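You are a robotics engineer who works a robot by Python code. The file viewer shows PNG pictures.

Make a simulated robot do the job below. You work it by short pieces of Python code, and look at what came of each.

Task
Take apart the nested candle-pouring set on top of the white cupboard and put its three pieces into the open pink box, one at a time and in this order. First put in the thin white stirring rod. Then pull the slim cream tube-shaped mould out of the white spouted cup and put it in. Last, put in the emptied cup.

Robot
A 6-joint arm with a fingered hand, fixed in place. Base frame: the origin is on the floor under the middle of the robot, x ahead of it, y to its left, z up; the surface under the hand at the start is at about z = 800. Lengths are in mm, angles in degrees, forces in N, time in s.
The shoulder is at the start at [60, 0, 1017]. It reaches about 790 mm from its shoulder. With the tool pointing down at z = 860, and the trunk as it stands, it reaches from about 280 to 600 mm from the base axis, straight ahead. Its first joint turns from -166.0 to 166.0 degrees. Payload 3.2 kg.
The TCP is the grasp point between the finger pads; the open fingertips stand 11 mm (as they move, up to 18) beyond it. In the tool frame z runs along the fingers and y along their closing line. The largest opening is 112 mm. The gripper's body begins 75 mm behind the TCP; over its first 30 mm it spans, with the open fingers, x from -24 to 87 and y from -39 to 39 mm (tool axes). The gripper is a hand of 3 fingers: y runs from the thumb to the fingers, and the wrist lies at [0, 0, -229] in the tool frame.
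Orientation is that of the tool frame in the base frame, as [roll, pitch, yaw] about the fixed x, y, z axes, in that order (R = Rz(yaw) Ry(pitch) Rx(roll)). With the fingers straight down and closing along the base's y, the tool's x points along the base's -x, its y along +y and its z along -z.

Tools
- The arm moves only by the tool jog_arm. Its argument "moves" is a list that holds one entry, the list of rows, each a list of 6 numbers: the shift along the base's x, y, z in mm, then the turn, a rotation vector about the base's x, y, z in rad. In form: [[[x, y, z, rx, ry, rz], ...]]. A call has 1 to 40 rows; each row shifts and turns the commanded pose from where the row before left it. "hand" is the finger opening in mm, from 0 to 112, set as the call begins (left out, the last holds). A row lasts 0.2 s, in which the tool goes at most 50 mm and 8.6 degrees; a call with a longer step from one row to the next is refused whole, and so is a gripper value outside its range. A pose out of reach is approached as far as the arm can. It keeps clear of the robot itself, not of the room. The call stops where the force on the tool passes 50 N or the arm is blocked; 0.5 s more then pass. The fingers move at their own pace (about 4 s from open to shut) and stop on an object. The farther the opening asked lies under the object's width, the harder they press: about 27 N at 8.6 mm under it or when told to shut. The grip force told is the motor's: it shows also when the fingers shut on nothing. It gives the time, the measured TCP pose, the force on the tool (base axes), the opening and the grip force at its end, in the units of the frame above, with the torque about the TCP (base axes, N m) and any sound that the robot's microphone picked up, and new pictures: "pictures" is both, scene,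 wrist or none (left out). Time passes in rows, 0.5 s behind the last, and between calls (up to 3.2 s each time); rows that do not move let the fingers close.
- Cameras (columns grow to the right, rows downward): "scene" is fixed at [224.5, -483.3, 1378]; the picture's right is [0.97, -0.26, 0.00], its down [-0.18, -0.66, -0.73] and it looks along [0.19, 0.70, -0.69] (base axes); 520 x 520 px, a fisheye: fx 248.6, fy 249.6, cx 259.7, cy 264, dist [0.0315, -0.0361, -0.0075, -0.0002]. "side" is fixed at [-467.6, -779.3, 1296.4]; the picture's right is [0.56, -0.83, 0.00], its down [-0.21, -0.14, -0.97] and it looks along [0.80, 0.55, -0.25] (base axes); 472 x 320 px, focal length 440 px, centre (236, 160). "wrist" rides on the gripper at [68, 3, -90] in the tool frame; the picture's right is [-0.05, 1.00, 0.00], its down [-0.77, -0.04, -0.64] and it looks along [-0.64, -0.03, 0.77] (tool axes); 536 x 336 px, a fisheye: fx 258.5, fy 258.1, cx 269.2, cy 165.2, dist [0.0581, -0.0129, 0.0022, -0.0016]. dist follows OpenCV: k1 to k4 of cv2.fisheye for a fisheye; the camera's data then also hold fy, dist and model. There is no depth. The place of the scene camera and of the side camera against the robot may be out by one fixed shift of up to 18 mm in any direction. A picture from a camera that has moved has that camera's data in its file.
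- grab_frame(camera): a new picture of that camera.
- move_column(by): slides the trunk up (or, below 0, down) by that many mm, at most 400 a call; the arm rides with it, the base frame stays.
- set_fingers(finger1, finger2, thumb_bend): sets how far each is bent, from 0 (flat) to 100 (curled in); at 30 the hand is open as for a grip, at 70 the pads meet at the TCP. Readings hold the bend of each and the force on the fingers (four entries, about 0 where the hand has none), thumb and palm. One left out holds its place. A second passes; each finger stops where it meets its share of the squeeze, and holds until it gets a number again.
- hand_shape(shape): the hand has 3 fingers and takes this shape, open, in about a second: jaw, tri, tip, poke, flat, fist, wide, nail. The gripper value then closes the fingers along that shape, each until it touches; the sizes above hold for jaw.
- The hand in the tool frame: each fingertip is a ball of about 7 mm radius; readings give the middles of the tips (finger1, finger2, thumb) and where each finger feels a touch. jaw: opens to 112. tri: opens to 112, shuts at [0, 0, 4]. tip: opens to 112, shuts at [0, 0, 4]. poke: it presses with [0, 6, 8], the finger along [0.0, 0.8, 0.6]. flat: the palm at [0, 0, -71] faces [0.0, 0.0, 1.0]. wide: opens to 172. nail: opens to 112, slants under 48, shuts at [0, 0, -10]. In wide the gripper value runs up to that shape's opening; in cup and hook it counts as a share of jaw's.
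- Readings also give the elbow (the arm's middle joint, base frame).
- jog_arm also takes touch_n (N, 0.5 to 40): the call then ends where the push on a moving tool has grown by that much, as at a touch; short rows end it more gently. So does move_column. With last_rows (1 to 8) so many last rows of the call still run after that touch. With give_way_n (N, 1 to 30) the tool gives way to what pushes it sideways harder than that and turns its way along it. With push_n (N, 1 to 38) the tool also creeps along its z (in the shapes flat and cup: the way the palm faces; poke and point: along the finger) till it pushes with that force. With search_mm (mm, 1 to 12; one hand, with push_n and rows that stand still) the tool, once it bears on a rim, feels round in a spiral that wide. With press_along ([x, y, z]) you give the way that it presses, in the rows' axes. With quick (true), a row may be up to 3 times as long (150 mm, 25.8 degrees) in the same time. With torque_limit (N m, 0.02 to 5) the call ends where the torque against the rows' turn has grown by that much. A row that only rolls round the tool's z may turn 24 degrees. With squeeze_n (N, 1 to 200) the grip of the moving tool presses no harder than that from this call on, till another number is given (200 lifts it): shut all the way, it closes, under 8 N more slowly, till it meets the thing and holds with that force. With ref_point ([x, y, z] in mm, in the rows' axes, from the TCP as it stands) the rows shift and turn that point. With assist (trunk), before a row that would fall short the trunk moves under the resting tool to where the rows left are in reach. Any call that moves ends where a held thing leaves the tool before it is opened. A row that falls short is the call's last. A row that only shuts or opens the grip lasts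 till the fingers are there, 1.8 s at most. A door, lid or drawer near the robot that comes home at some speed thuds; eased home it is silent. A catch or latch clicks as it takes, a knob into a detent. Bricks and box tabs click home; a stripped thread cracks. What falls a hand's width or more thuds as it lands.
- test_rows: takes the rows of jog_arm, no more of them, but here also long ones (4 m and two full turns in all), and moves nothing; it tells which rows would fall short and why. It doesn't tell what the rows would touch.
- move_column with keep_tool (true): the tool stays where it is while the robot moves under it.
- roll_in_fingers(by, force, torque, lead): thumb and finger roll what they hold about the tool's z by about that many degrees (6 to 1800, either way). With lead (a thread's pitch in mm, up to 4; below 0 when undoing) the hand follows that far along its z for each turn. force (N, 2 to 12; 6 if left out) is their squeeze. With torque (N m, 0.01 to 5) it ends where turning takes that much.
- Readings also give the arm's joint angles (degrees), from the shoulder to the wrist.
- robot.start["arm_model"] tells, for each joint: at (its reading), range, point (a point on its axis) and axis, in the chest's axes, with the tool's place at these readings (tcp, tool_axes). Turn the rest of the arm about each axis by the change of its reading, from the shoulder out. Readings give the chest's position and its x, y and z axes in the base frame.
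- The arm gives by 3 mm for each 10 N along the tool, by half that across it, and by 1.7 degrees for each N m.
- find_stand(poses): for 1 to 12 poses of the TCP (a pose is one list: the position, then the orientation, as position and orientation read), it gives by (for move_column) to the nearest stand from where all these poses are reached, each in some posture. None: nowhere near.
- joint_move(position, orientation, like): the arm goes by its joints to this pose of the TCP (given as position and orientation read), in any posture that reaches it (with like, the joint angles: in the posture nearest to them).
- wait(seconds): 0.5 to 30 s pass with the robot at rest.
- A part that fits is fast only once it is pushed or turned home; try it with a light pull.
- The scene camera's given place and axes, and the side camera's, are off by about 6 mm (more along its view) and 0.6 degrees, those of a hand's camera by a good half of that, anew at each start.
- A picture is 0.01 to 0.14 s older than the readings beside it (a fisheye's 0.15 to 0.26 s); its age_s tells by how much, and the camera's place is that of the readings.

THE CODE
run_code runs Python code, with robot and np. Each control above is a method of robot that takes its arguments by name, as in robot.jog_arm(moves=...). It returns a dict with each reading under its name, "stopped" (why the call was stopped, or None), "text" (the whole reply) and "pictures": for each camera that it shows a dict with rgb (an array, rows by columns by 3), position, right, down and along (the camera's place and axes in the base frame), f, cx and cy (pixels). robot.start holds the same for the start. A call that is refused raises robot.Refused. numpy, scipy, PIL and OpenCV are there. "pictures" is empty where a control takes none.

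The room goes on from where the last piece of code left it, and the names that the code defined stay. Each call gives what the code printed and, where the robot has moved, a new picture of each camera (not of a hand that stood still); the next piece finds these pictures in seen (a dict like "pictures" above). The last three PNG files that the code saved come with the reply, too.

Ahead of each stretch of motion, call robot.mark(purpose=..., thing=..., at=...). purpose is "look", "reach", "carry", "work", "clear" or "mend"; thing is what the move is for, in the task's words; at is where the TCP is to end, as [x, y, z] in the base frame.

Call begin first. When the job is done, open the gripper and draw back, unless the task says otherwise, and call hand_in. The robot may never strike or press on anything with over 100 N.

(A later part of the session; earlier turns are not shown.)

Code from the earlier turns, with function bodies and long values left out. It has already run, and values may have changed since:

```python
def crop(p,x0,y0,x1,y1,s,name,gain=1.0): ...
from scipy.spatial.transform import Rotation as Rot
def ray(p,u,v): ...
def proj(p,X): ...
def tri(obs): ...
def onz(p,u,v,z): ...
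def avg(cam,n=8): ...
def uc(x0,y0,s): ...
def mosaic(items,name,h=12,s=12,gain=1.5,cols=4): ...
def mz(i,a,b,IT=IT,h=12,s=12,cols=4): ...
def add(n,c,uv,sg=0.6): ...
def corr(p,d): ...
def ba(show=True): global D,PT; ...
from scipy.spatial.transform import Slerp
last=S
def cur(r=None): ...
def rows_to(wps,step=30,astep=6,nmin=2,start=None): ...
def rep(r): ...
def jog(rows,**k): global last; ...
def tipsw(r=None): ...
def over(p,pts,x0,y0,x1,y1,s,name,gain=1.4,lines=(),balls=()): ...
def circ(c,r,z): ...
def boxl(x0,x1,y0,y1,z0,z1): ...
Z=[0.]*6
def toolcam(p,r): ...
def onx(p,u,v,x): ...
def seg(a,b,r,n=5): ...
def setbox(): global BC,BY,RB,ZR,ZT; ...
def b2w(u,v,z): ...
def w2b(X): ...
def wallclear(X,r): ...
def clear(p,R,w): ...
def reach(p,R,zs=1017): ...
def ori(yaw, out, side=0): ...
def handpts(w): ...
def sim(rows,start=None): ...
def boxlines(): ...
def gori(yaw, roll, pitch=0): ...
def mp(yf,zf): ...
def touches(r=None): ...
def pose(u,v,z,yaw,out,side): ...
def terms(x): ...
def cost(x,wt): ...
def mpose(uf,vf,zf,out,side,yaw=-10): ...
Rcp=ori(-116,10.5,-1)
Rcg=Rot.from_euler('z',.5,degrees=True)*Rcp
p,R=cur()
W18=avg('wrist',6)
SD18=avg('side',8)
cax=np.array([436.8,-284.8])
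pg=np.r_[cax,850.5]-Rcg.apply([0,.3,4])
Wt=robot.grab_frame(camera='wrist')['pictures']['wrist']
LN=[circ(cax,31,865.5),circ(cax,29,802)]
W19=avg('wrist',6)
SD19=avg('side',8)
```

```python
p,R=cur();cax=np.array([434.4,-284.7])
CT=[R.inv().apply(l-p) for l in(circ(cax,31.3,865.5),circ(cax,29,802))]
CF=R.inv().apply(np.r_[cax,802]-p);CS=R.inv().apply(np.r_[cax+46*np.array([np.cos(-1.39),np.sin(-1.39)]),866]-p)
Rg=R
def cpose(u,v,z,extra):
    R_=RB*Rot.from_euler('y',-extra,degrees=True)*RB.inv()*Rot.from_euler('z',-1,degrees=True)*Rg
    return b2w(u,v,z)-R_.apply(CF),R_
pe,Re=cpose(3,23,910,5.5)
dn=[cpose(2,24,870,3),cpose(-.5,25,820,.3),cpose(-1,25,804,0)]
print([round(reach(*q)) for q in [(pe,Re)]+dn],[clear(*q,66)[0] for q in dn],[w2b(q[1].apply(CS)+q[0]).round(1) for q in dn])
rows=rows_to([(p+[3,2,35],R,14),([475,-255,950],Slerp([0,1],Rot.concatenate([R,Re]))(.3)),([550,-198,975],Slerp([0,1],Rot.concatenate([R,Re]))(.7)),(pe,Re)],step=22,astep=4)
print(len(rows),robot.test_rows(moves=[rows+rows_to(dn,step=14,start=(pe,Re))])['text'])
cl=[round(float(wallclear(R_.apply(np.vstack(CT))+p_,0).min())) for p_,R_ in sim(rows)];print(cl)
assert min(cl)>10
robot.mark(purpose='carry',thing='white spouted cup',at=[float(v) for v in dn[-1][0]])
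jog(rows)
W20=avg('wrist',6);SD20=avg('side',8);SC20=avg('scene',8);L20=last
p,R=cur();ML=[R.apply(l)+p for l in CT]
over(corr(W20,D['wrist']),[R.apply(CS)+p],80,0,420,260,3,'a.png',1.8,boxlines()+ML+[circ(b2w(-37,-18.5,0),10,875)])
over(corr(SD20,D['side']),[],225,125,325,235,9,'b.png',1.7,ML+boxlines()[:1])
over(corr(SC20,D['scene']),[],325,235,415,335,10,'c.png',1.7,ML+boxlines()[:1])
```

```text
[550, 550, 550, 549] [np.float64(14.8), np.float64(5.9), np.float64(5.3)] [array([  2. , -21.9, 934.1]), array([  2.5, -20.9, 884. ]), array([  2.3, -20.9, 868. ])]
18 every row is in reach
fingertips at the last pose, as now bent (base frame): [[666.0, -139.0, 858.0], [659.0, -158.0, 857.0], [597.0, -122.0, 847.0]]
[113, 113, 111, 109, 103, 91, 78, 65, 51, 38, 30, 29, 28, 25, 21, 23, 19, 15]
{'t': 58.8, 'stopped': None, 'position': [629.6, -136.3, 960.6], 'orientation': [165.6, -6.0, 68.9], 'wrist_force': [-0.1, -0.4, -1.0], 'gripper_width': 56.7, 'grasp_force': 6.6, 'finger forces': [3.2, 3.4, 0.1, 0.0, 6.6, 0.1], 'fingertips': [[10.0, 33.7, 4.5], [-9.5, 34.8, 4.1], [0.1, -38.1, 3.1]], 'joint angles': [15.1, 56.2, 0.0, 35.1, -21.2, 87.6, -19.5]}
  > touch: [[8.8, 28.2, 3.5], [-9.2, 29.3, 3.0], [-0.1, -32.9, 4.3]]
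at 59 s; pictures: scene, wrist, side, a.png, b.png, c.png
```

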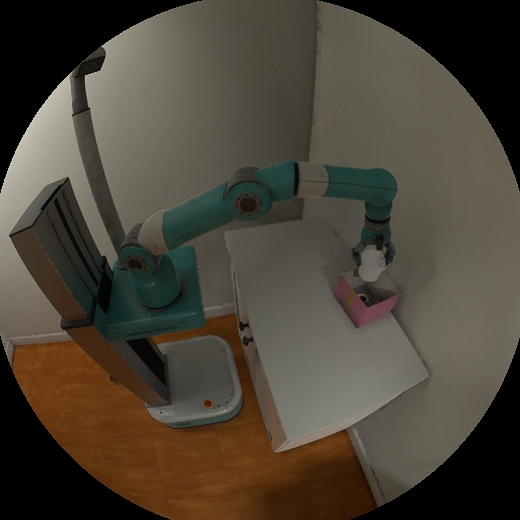

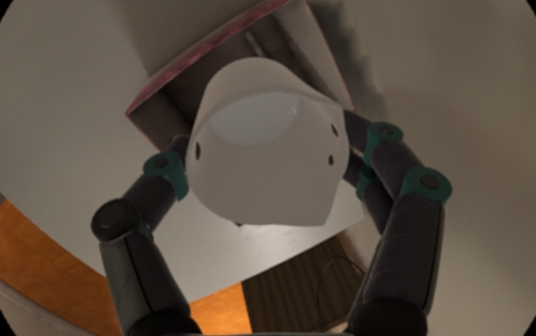

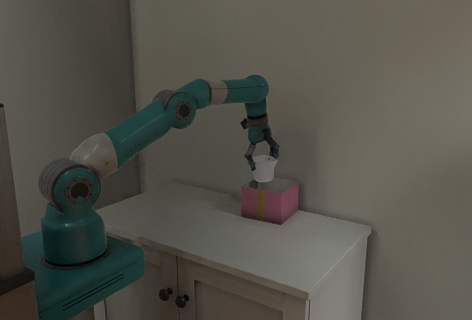

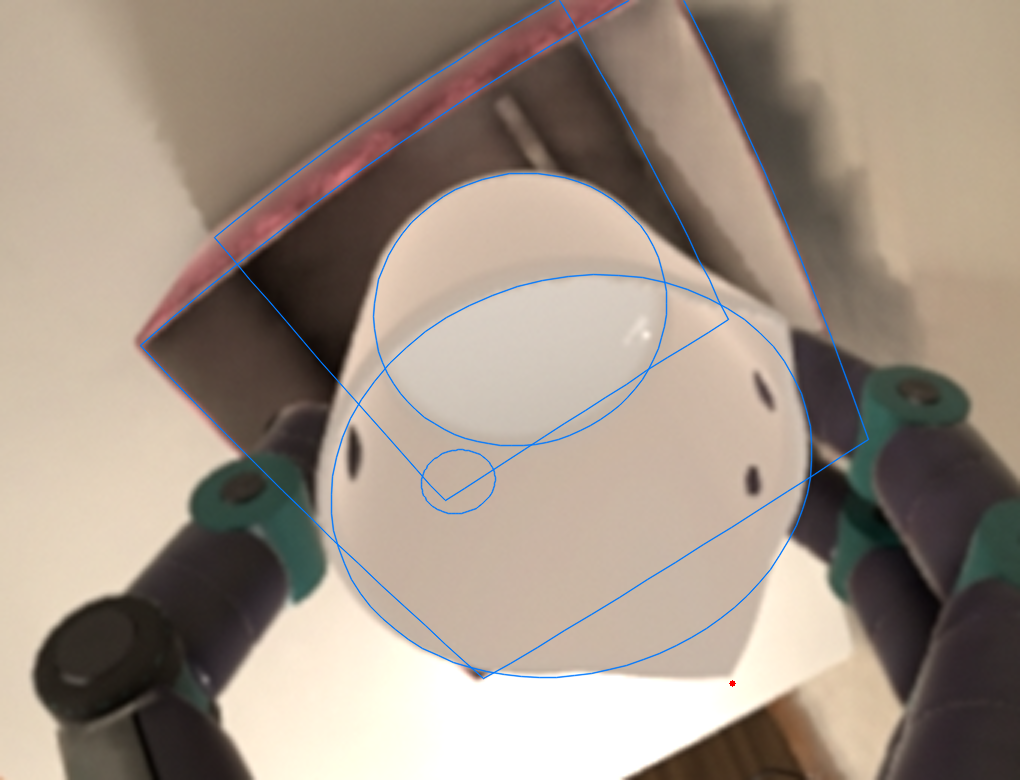

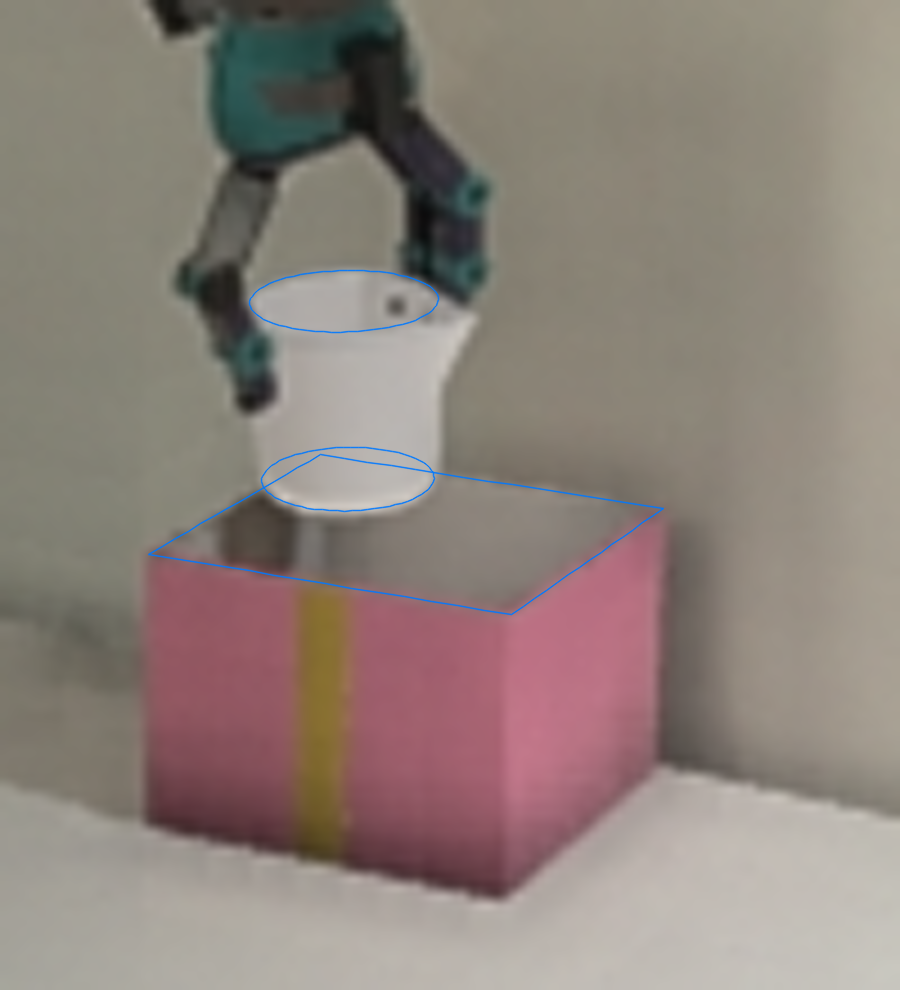

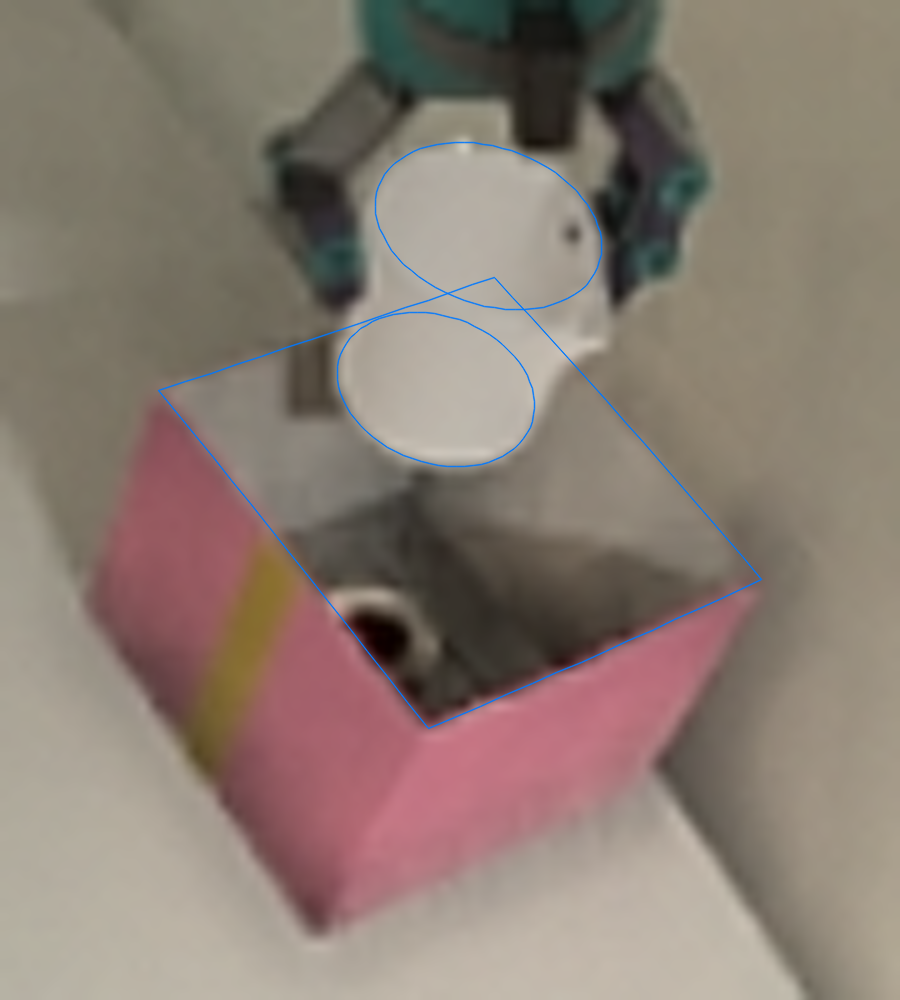

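```python
oa=uc(80,0,3);print('rod',[w2b(onz(corr(W20,D['wrist']),*oa(*q),807)).round(1) for q in((503,100),(545,165))])
dn=[cpose(1.5,24.5,870,2.7),cpose(-2,25.5,818,-.4),cpose(-2.5,25.5,800,-1)]
print([round(reach(*q)) for q in dn],[clear(*q,66)[0] for q in dn])
r=jog(rows_to(dn[:2],step=13,astep=3))
if not r['stopped'] and np.linalg.norm(r['wrist_force'])<3:
    jog(rows_to(dn[2:],step=2.2),touch_n=2.5)
p,R=cur();print(w2b(p),w2b(R.apply(CF)+p),clear(p,R,68))
W21=avg('wrist',6);SC21=avg('scene',8);ML=[R.apply(l)+p for l in CT]
over(corr(W21,D['wrist']),[],0,0,536,336,2,'a.png',2.2,boxlines()[:1]+ML[:1])
crop(SC21,320,235,410,335,10,'b.png',2)
```

```text
rod [array([ 32.9,  47.1, 807. ]), array([ 33.4,  22.4, 807. ])]
[551, 552, 552] [np.float64(14.5), np.float64(5.1), np.float64(5.3)]
{'t': 61.3, 'stopped': None, 'position': [629.3, -137.3, 868.5], 'orientation': [170.2, -3.8, 69.0], 'wrist_force': [-0.2, 0.0, -0.6], 'gripper_width': 56.7, 'grasp_force': 7.1, 'finger forces': [3.1, 3.3, 0.0, 0.0, 6.7, 0.0], 'fingertips': [[10.0, 33.7, 4.5], [-9.5, 34.8, 4.1], [0.1, -38.1, 3.1]], 'joint angles': [14.5, 65.3, 0.0, 35.6, -20.6, 81.6, -17.2]}
  > touch: [[7.9, 29.2, 2.4], [-9.5, 28.6, 2.9], [-0.3, -32.8, 3.6]]
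{'t': 63.6, 'stopped': "stopped in row 9: the force on the tool changed by as much as was asked; the commanded pose now lies on the row's line, as far along as the tool got", 'position': [631.0, -135.8, 856.6], 'orientation': [171.1, -3.6, 68.8], 'wrist_force': [0.7, 0.2, 1.5], 'gripper_width': 56.6, 'grasp_force': 7.2, 'finger forces': [3.2, 3.6, 0.1, 0.0, 6.8, 0.0], 'fingertips': [[10.0, 33.7, 4.5], [-10.2, 33.1, 3.9], [0.1, -38.1, 3.1]], 'joint angles': [14.4, 68.0, 0.0, 32.6, -21.3, 83.2, -17.5]}
  > touch: [[8.1, 28.6, 3.0], [-9.3, 29.2, 3.1], [-1.4, -32.7, 4.0]]
  > stopped in row 9: the force on the tool changed by as much as was asked; the commanded pose now lies on the row's line, as far along as the tool got
[8.51446377e-01 2.43655782e+01 8.56600000e+02] [ -1.01830316  25.36039519 806.62686346] (np.float64(6.3), array([  0., -44., -39.]), np.float64(839.4))
at 64 s; pictures: scene, wrist, side, a.png, b.png
```

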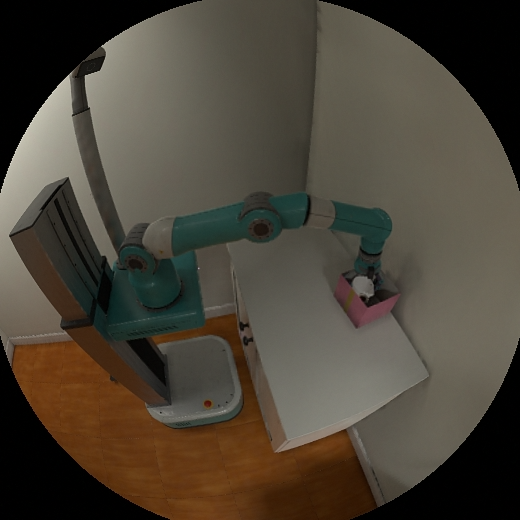

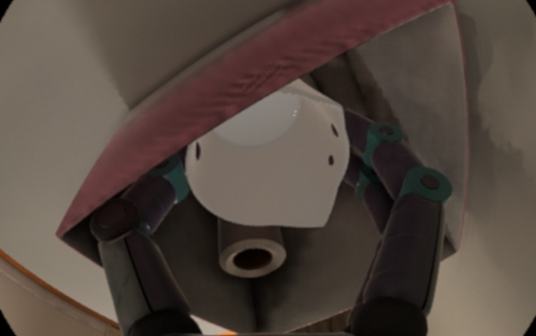

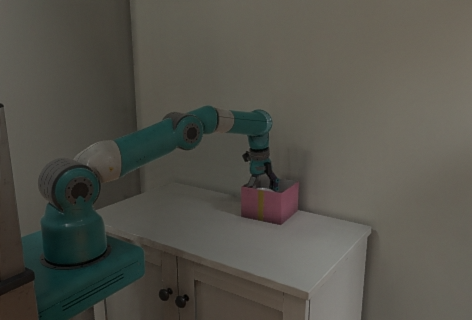

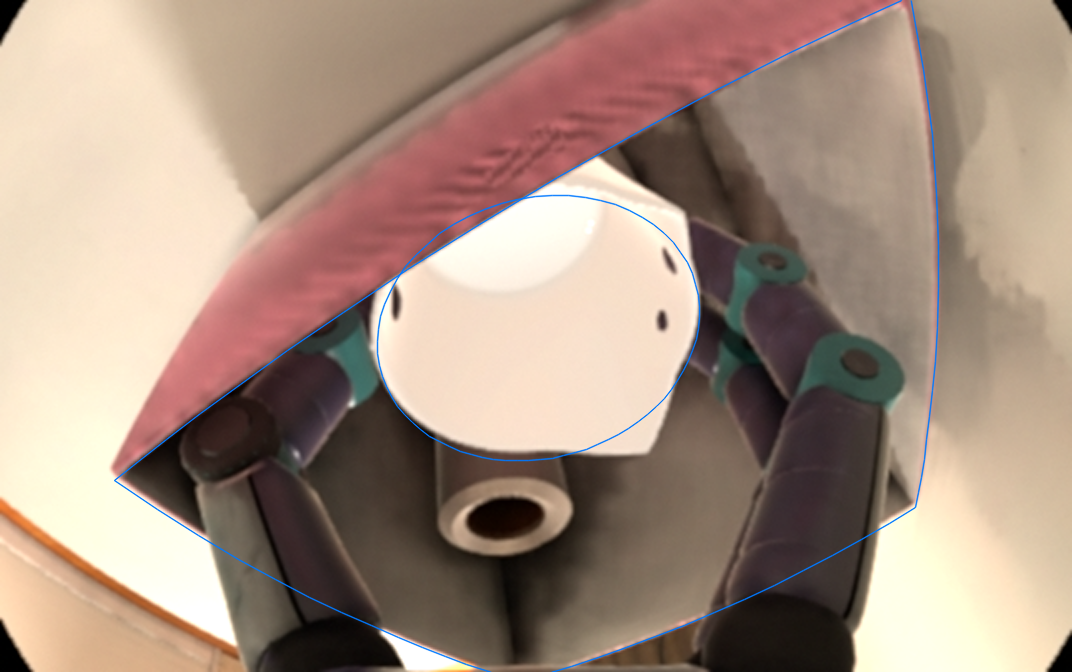

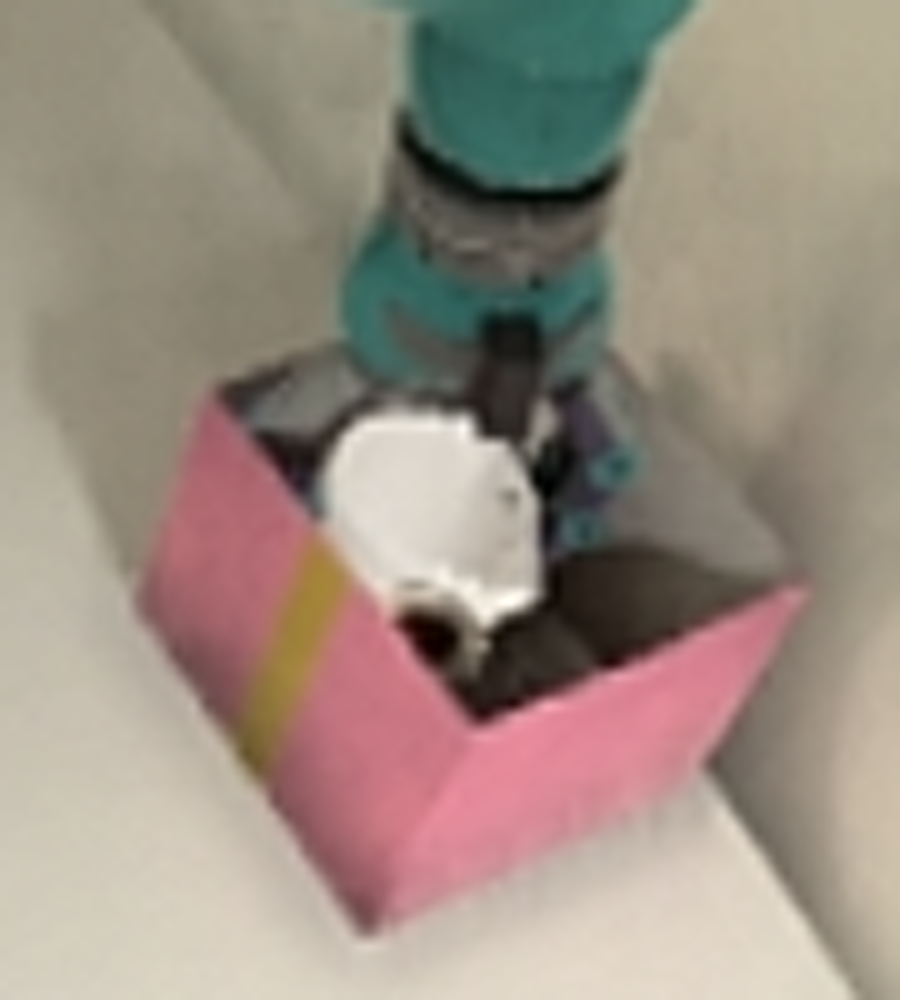

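```python
p,R=cur()
tl=lambda a:RB*Rot.from_euler('y',-a,degrees=True)*RB.inv()*R
pu=p+[-8,0,78]
robot.mark(purpose='clear',thing='white spouted cup',at=[float(v) for v in pu])
jog([Z],hand=72.5)
assert max(last['finger forces'])<1
rows=rows_to([(p+[-1.2,.3,38],tl(2),11),(pu,tl(3.5))],step=18,astep=4)
print([clear(*q,72)[0] for q in sim(rows)],[round(reach(*q)) for q in sim(rows)])
jog(rows)
W22=avg('wrist',8);SC22=avg('scene',8)
over(corr(W22,D['wrist']),[],60,0,420,280,3,'a.png',2.0,boxlines()[:1]+[circ(b2w(-1,25.4,0),31.3,869)])
crop(SC22,320,235,410,335,10,'b.png',1.7)
```

```text
{'t': 64.9, 'stopped': None, 'position': [631.0, -135.8, 856.3], 'orientation': [171.1, -3.6, 68.8], 'wrist_force': [0.1, 0.7, 0.6], 'gripper_width': 71.0, 'grasp_force': 0.0, 'finger forces': [0.1, 0.0, 0.0, 0.0, 0.0, 0.1], 'fingertips': [[9.9, 42.7, 4.5], [-10.2, 41.6, 4.1], [0.0, -43.7, 2.9]], 'joint angles': [14.4, 68.0, 0.0, 32.6, -21.3, 83.2, -17.5]}
[np.float64(6.0), np.float64(5.7), np.float64(6.6), np.float64(6.6), np.float64(8.6), np.float64(10.3), np.float64(17.5), np.float64(22.5)] [553, 553, 552, 551, 551, 549, 548, 548]
{'t': 67.0, 'stopped': None, 'position': [622.3, -136.8, 935.0], 'orientation': [167.7, -4.9, 69.0], 'wrist_force': [0.2, 0.1, 0.2], 'gripper_width': 71.2, 'grasp_force': 0.1, 'finger forces': [0.1, 0.0, 0.0, 0.1, 0.0, 0.1], 'fingertips': [[9.9, 42.7, 4.5], [-10.2, 41.6, 4.1], [0.0, -43.7, 2.9]], 'joint angles': [15.1, 56.3, 0.0, 40.0, -20.5, 84.1, -18.7]}
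at 67 s; pictures: scene, wrist, side, a.png, b.png
```

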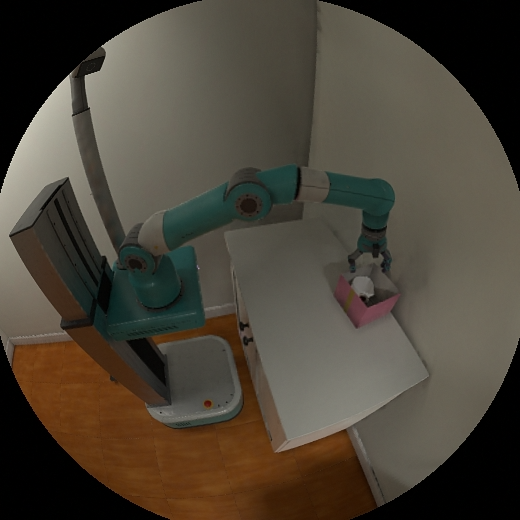

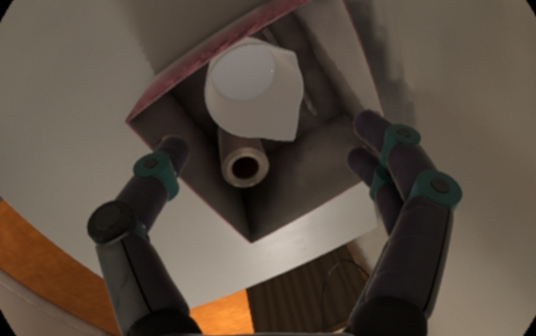

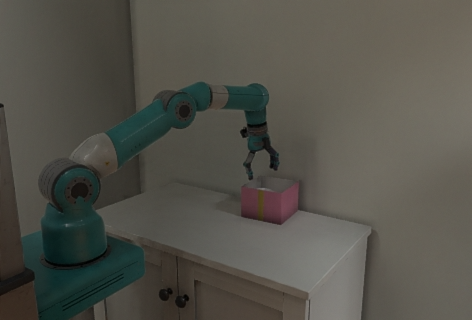

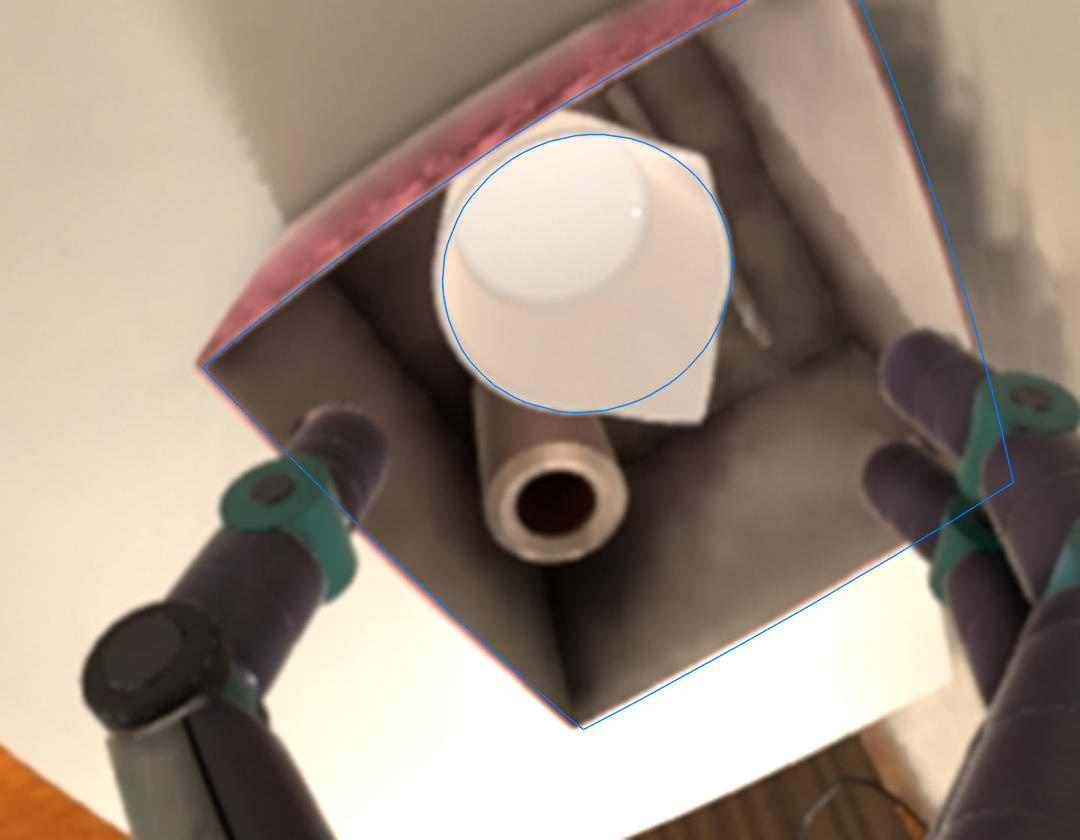

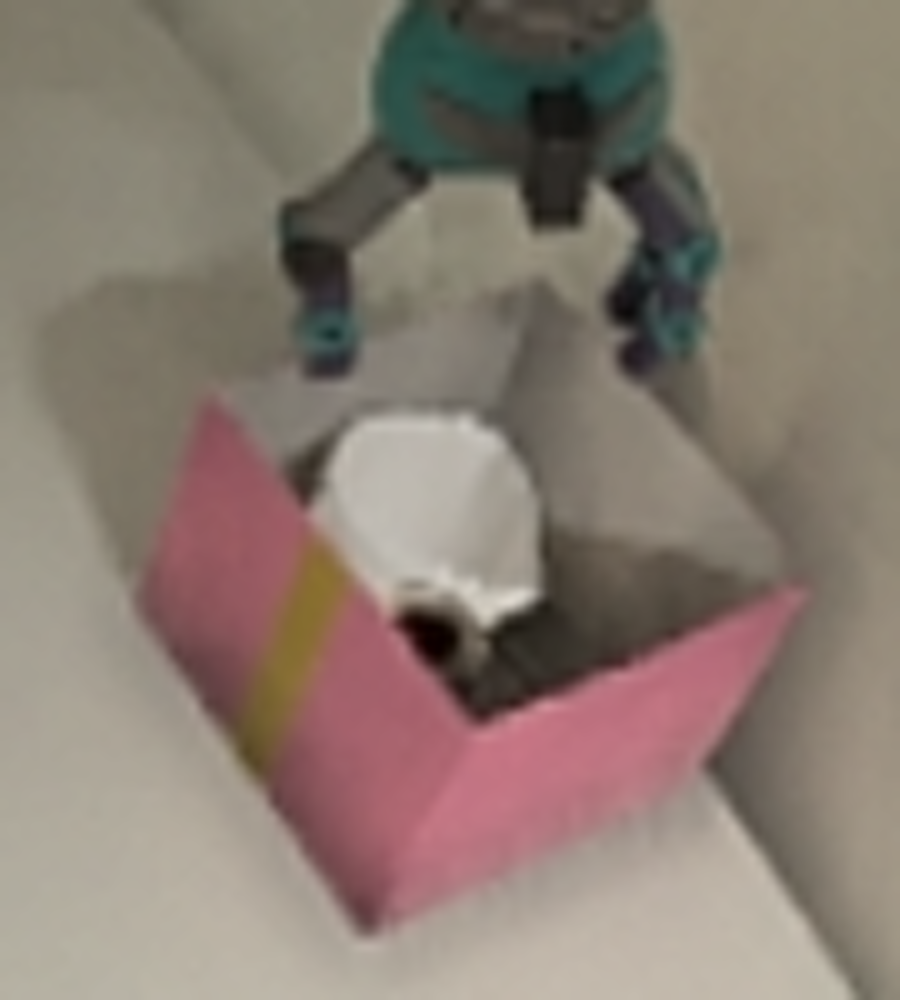

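```python
p,R=cur()
robot.mark(purpose='clear',thing='open pink box',at=[490,-135,1030])
rows=rows_to([([490,-135,1030],R)],step=28)
print(robot.test_rows(moves=[rows])['text'])
jog(rows,hand=112)
crop(avg('scene',8),325,250,410,335,12,'b.png',1.5)
crop(avg('side',8),225,165,325,275,9,'c.png',1.6)
```

```text
every row is in reach
fingertips at the last pose, as now bent (base frame): [[533.0, -141.0, 1036.0], [525.0, -159.0, 1034.0], [451.0, -118.0, 1018.0]]
{'t': 69.0, 'stopped': None, 'position': [491.9, -134.4, 1030.1], 'orientation': [167.9, -5.1, 69.0], 'wrist_force': [0.0, 0.4, -0.8], 'gripper_width': 110.7, 'grasp_force': 0.1, 'finger forces': [0.0, 0.0, 0.1, 0.1, 0.1, 0.0], 'fingertips': [[9.9, 61.5, 3.3], [-10.6, 62.8, 3.8], [-0.3, -62.5, 3.4]], 'joint angles': [19.6, 21.9, 0.0, 81.1, -16.5, 76.6, -21.2]}
at 69 s; pictures: scene, wrist, side, b.png, c.png
```

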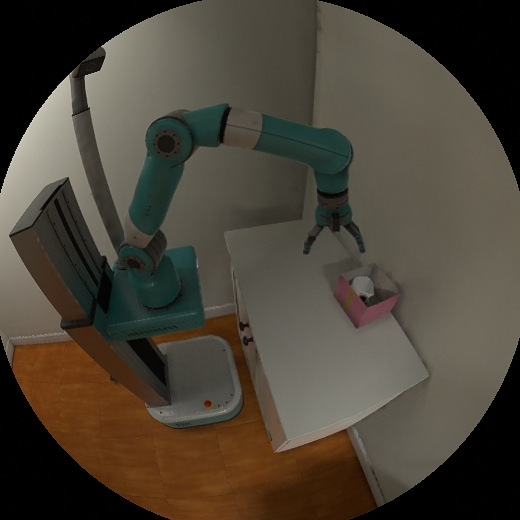

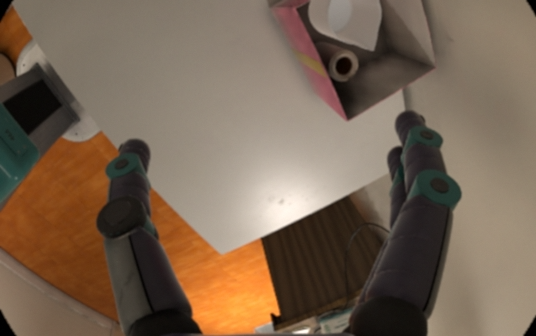

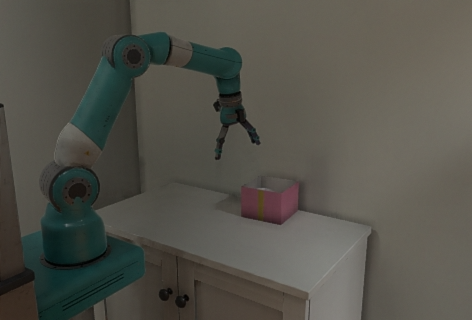

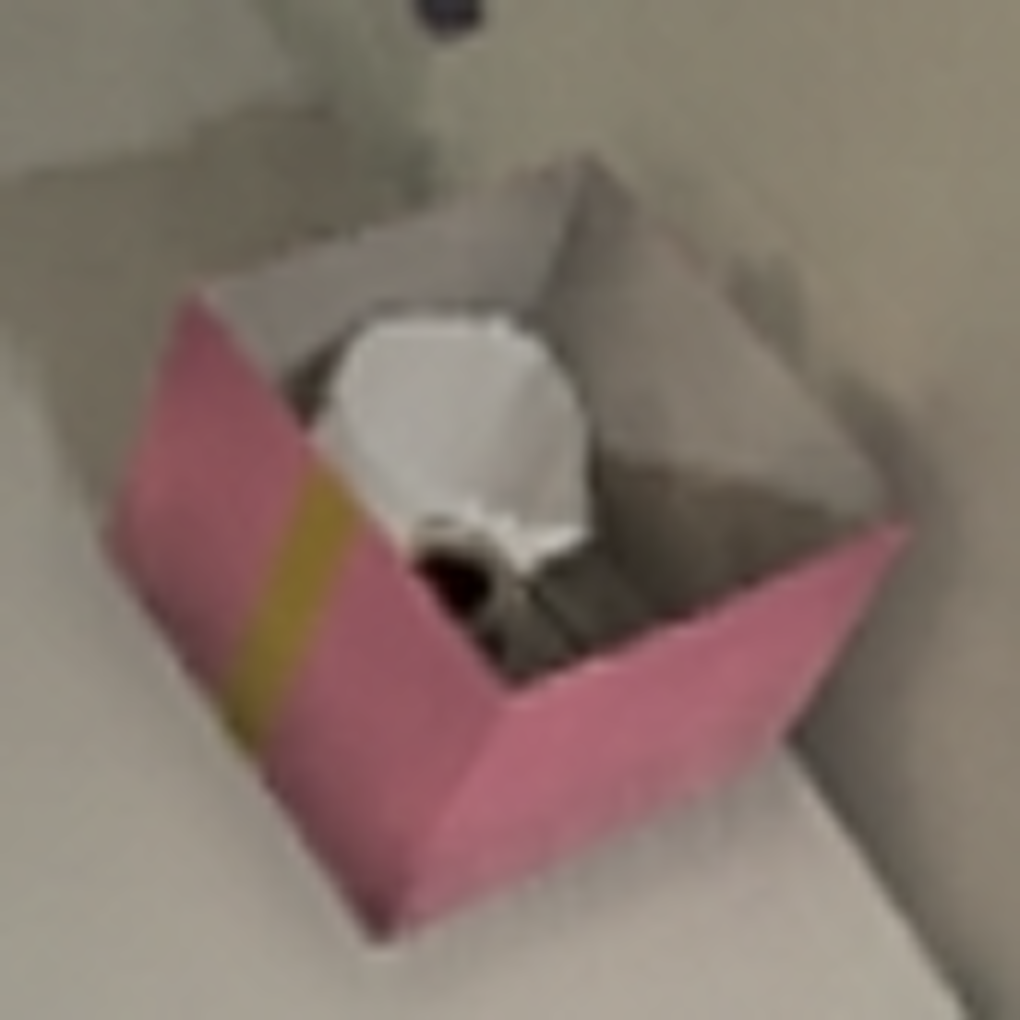

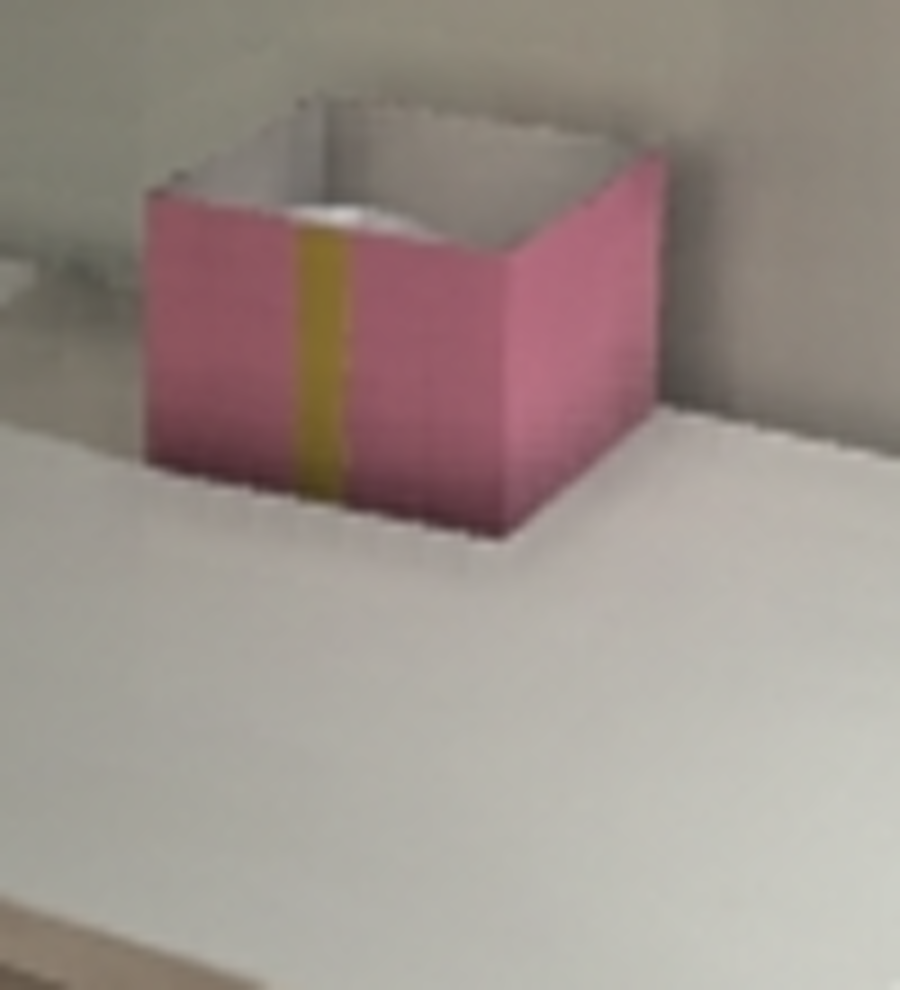

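Request:
hand_in()

```text
Handed in.
```

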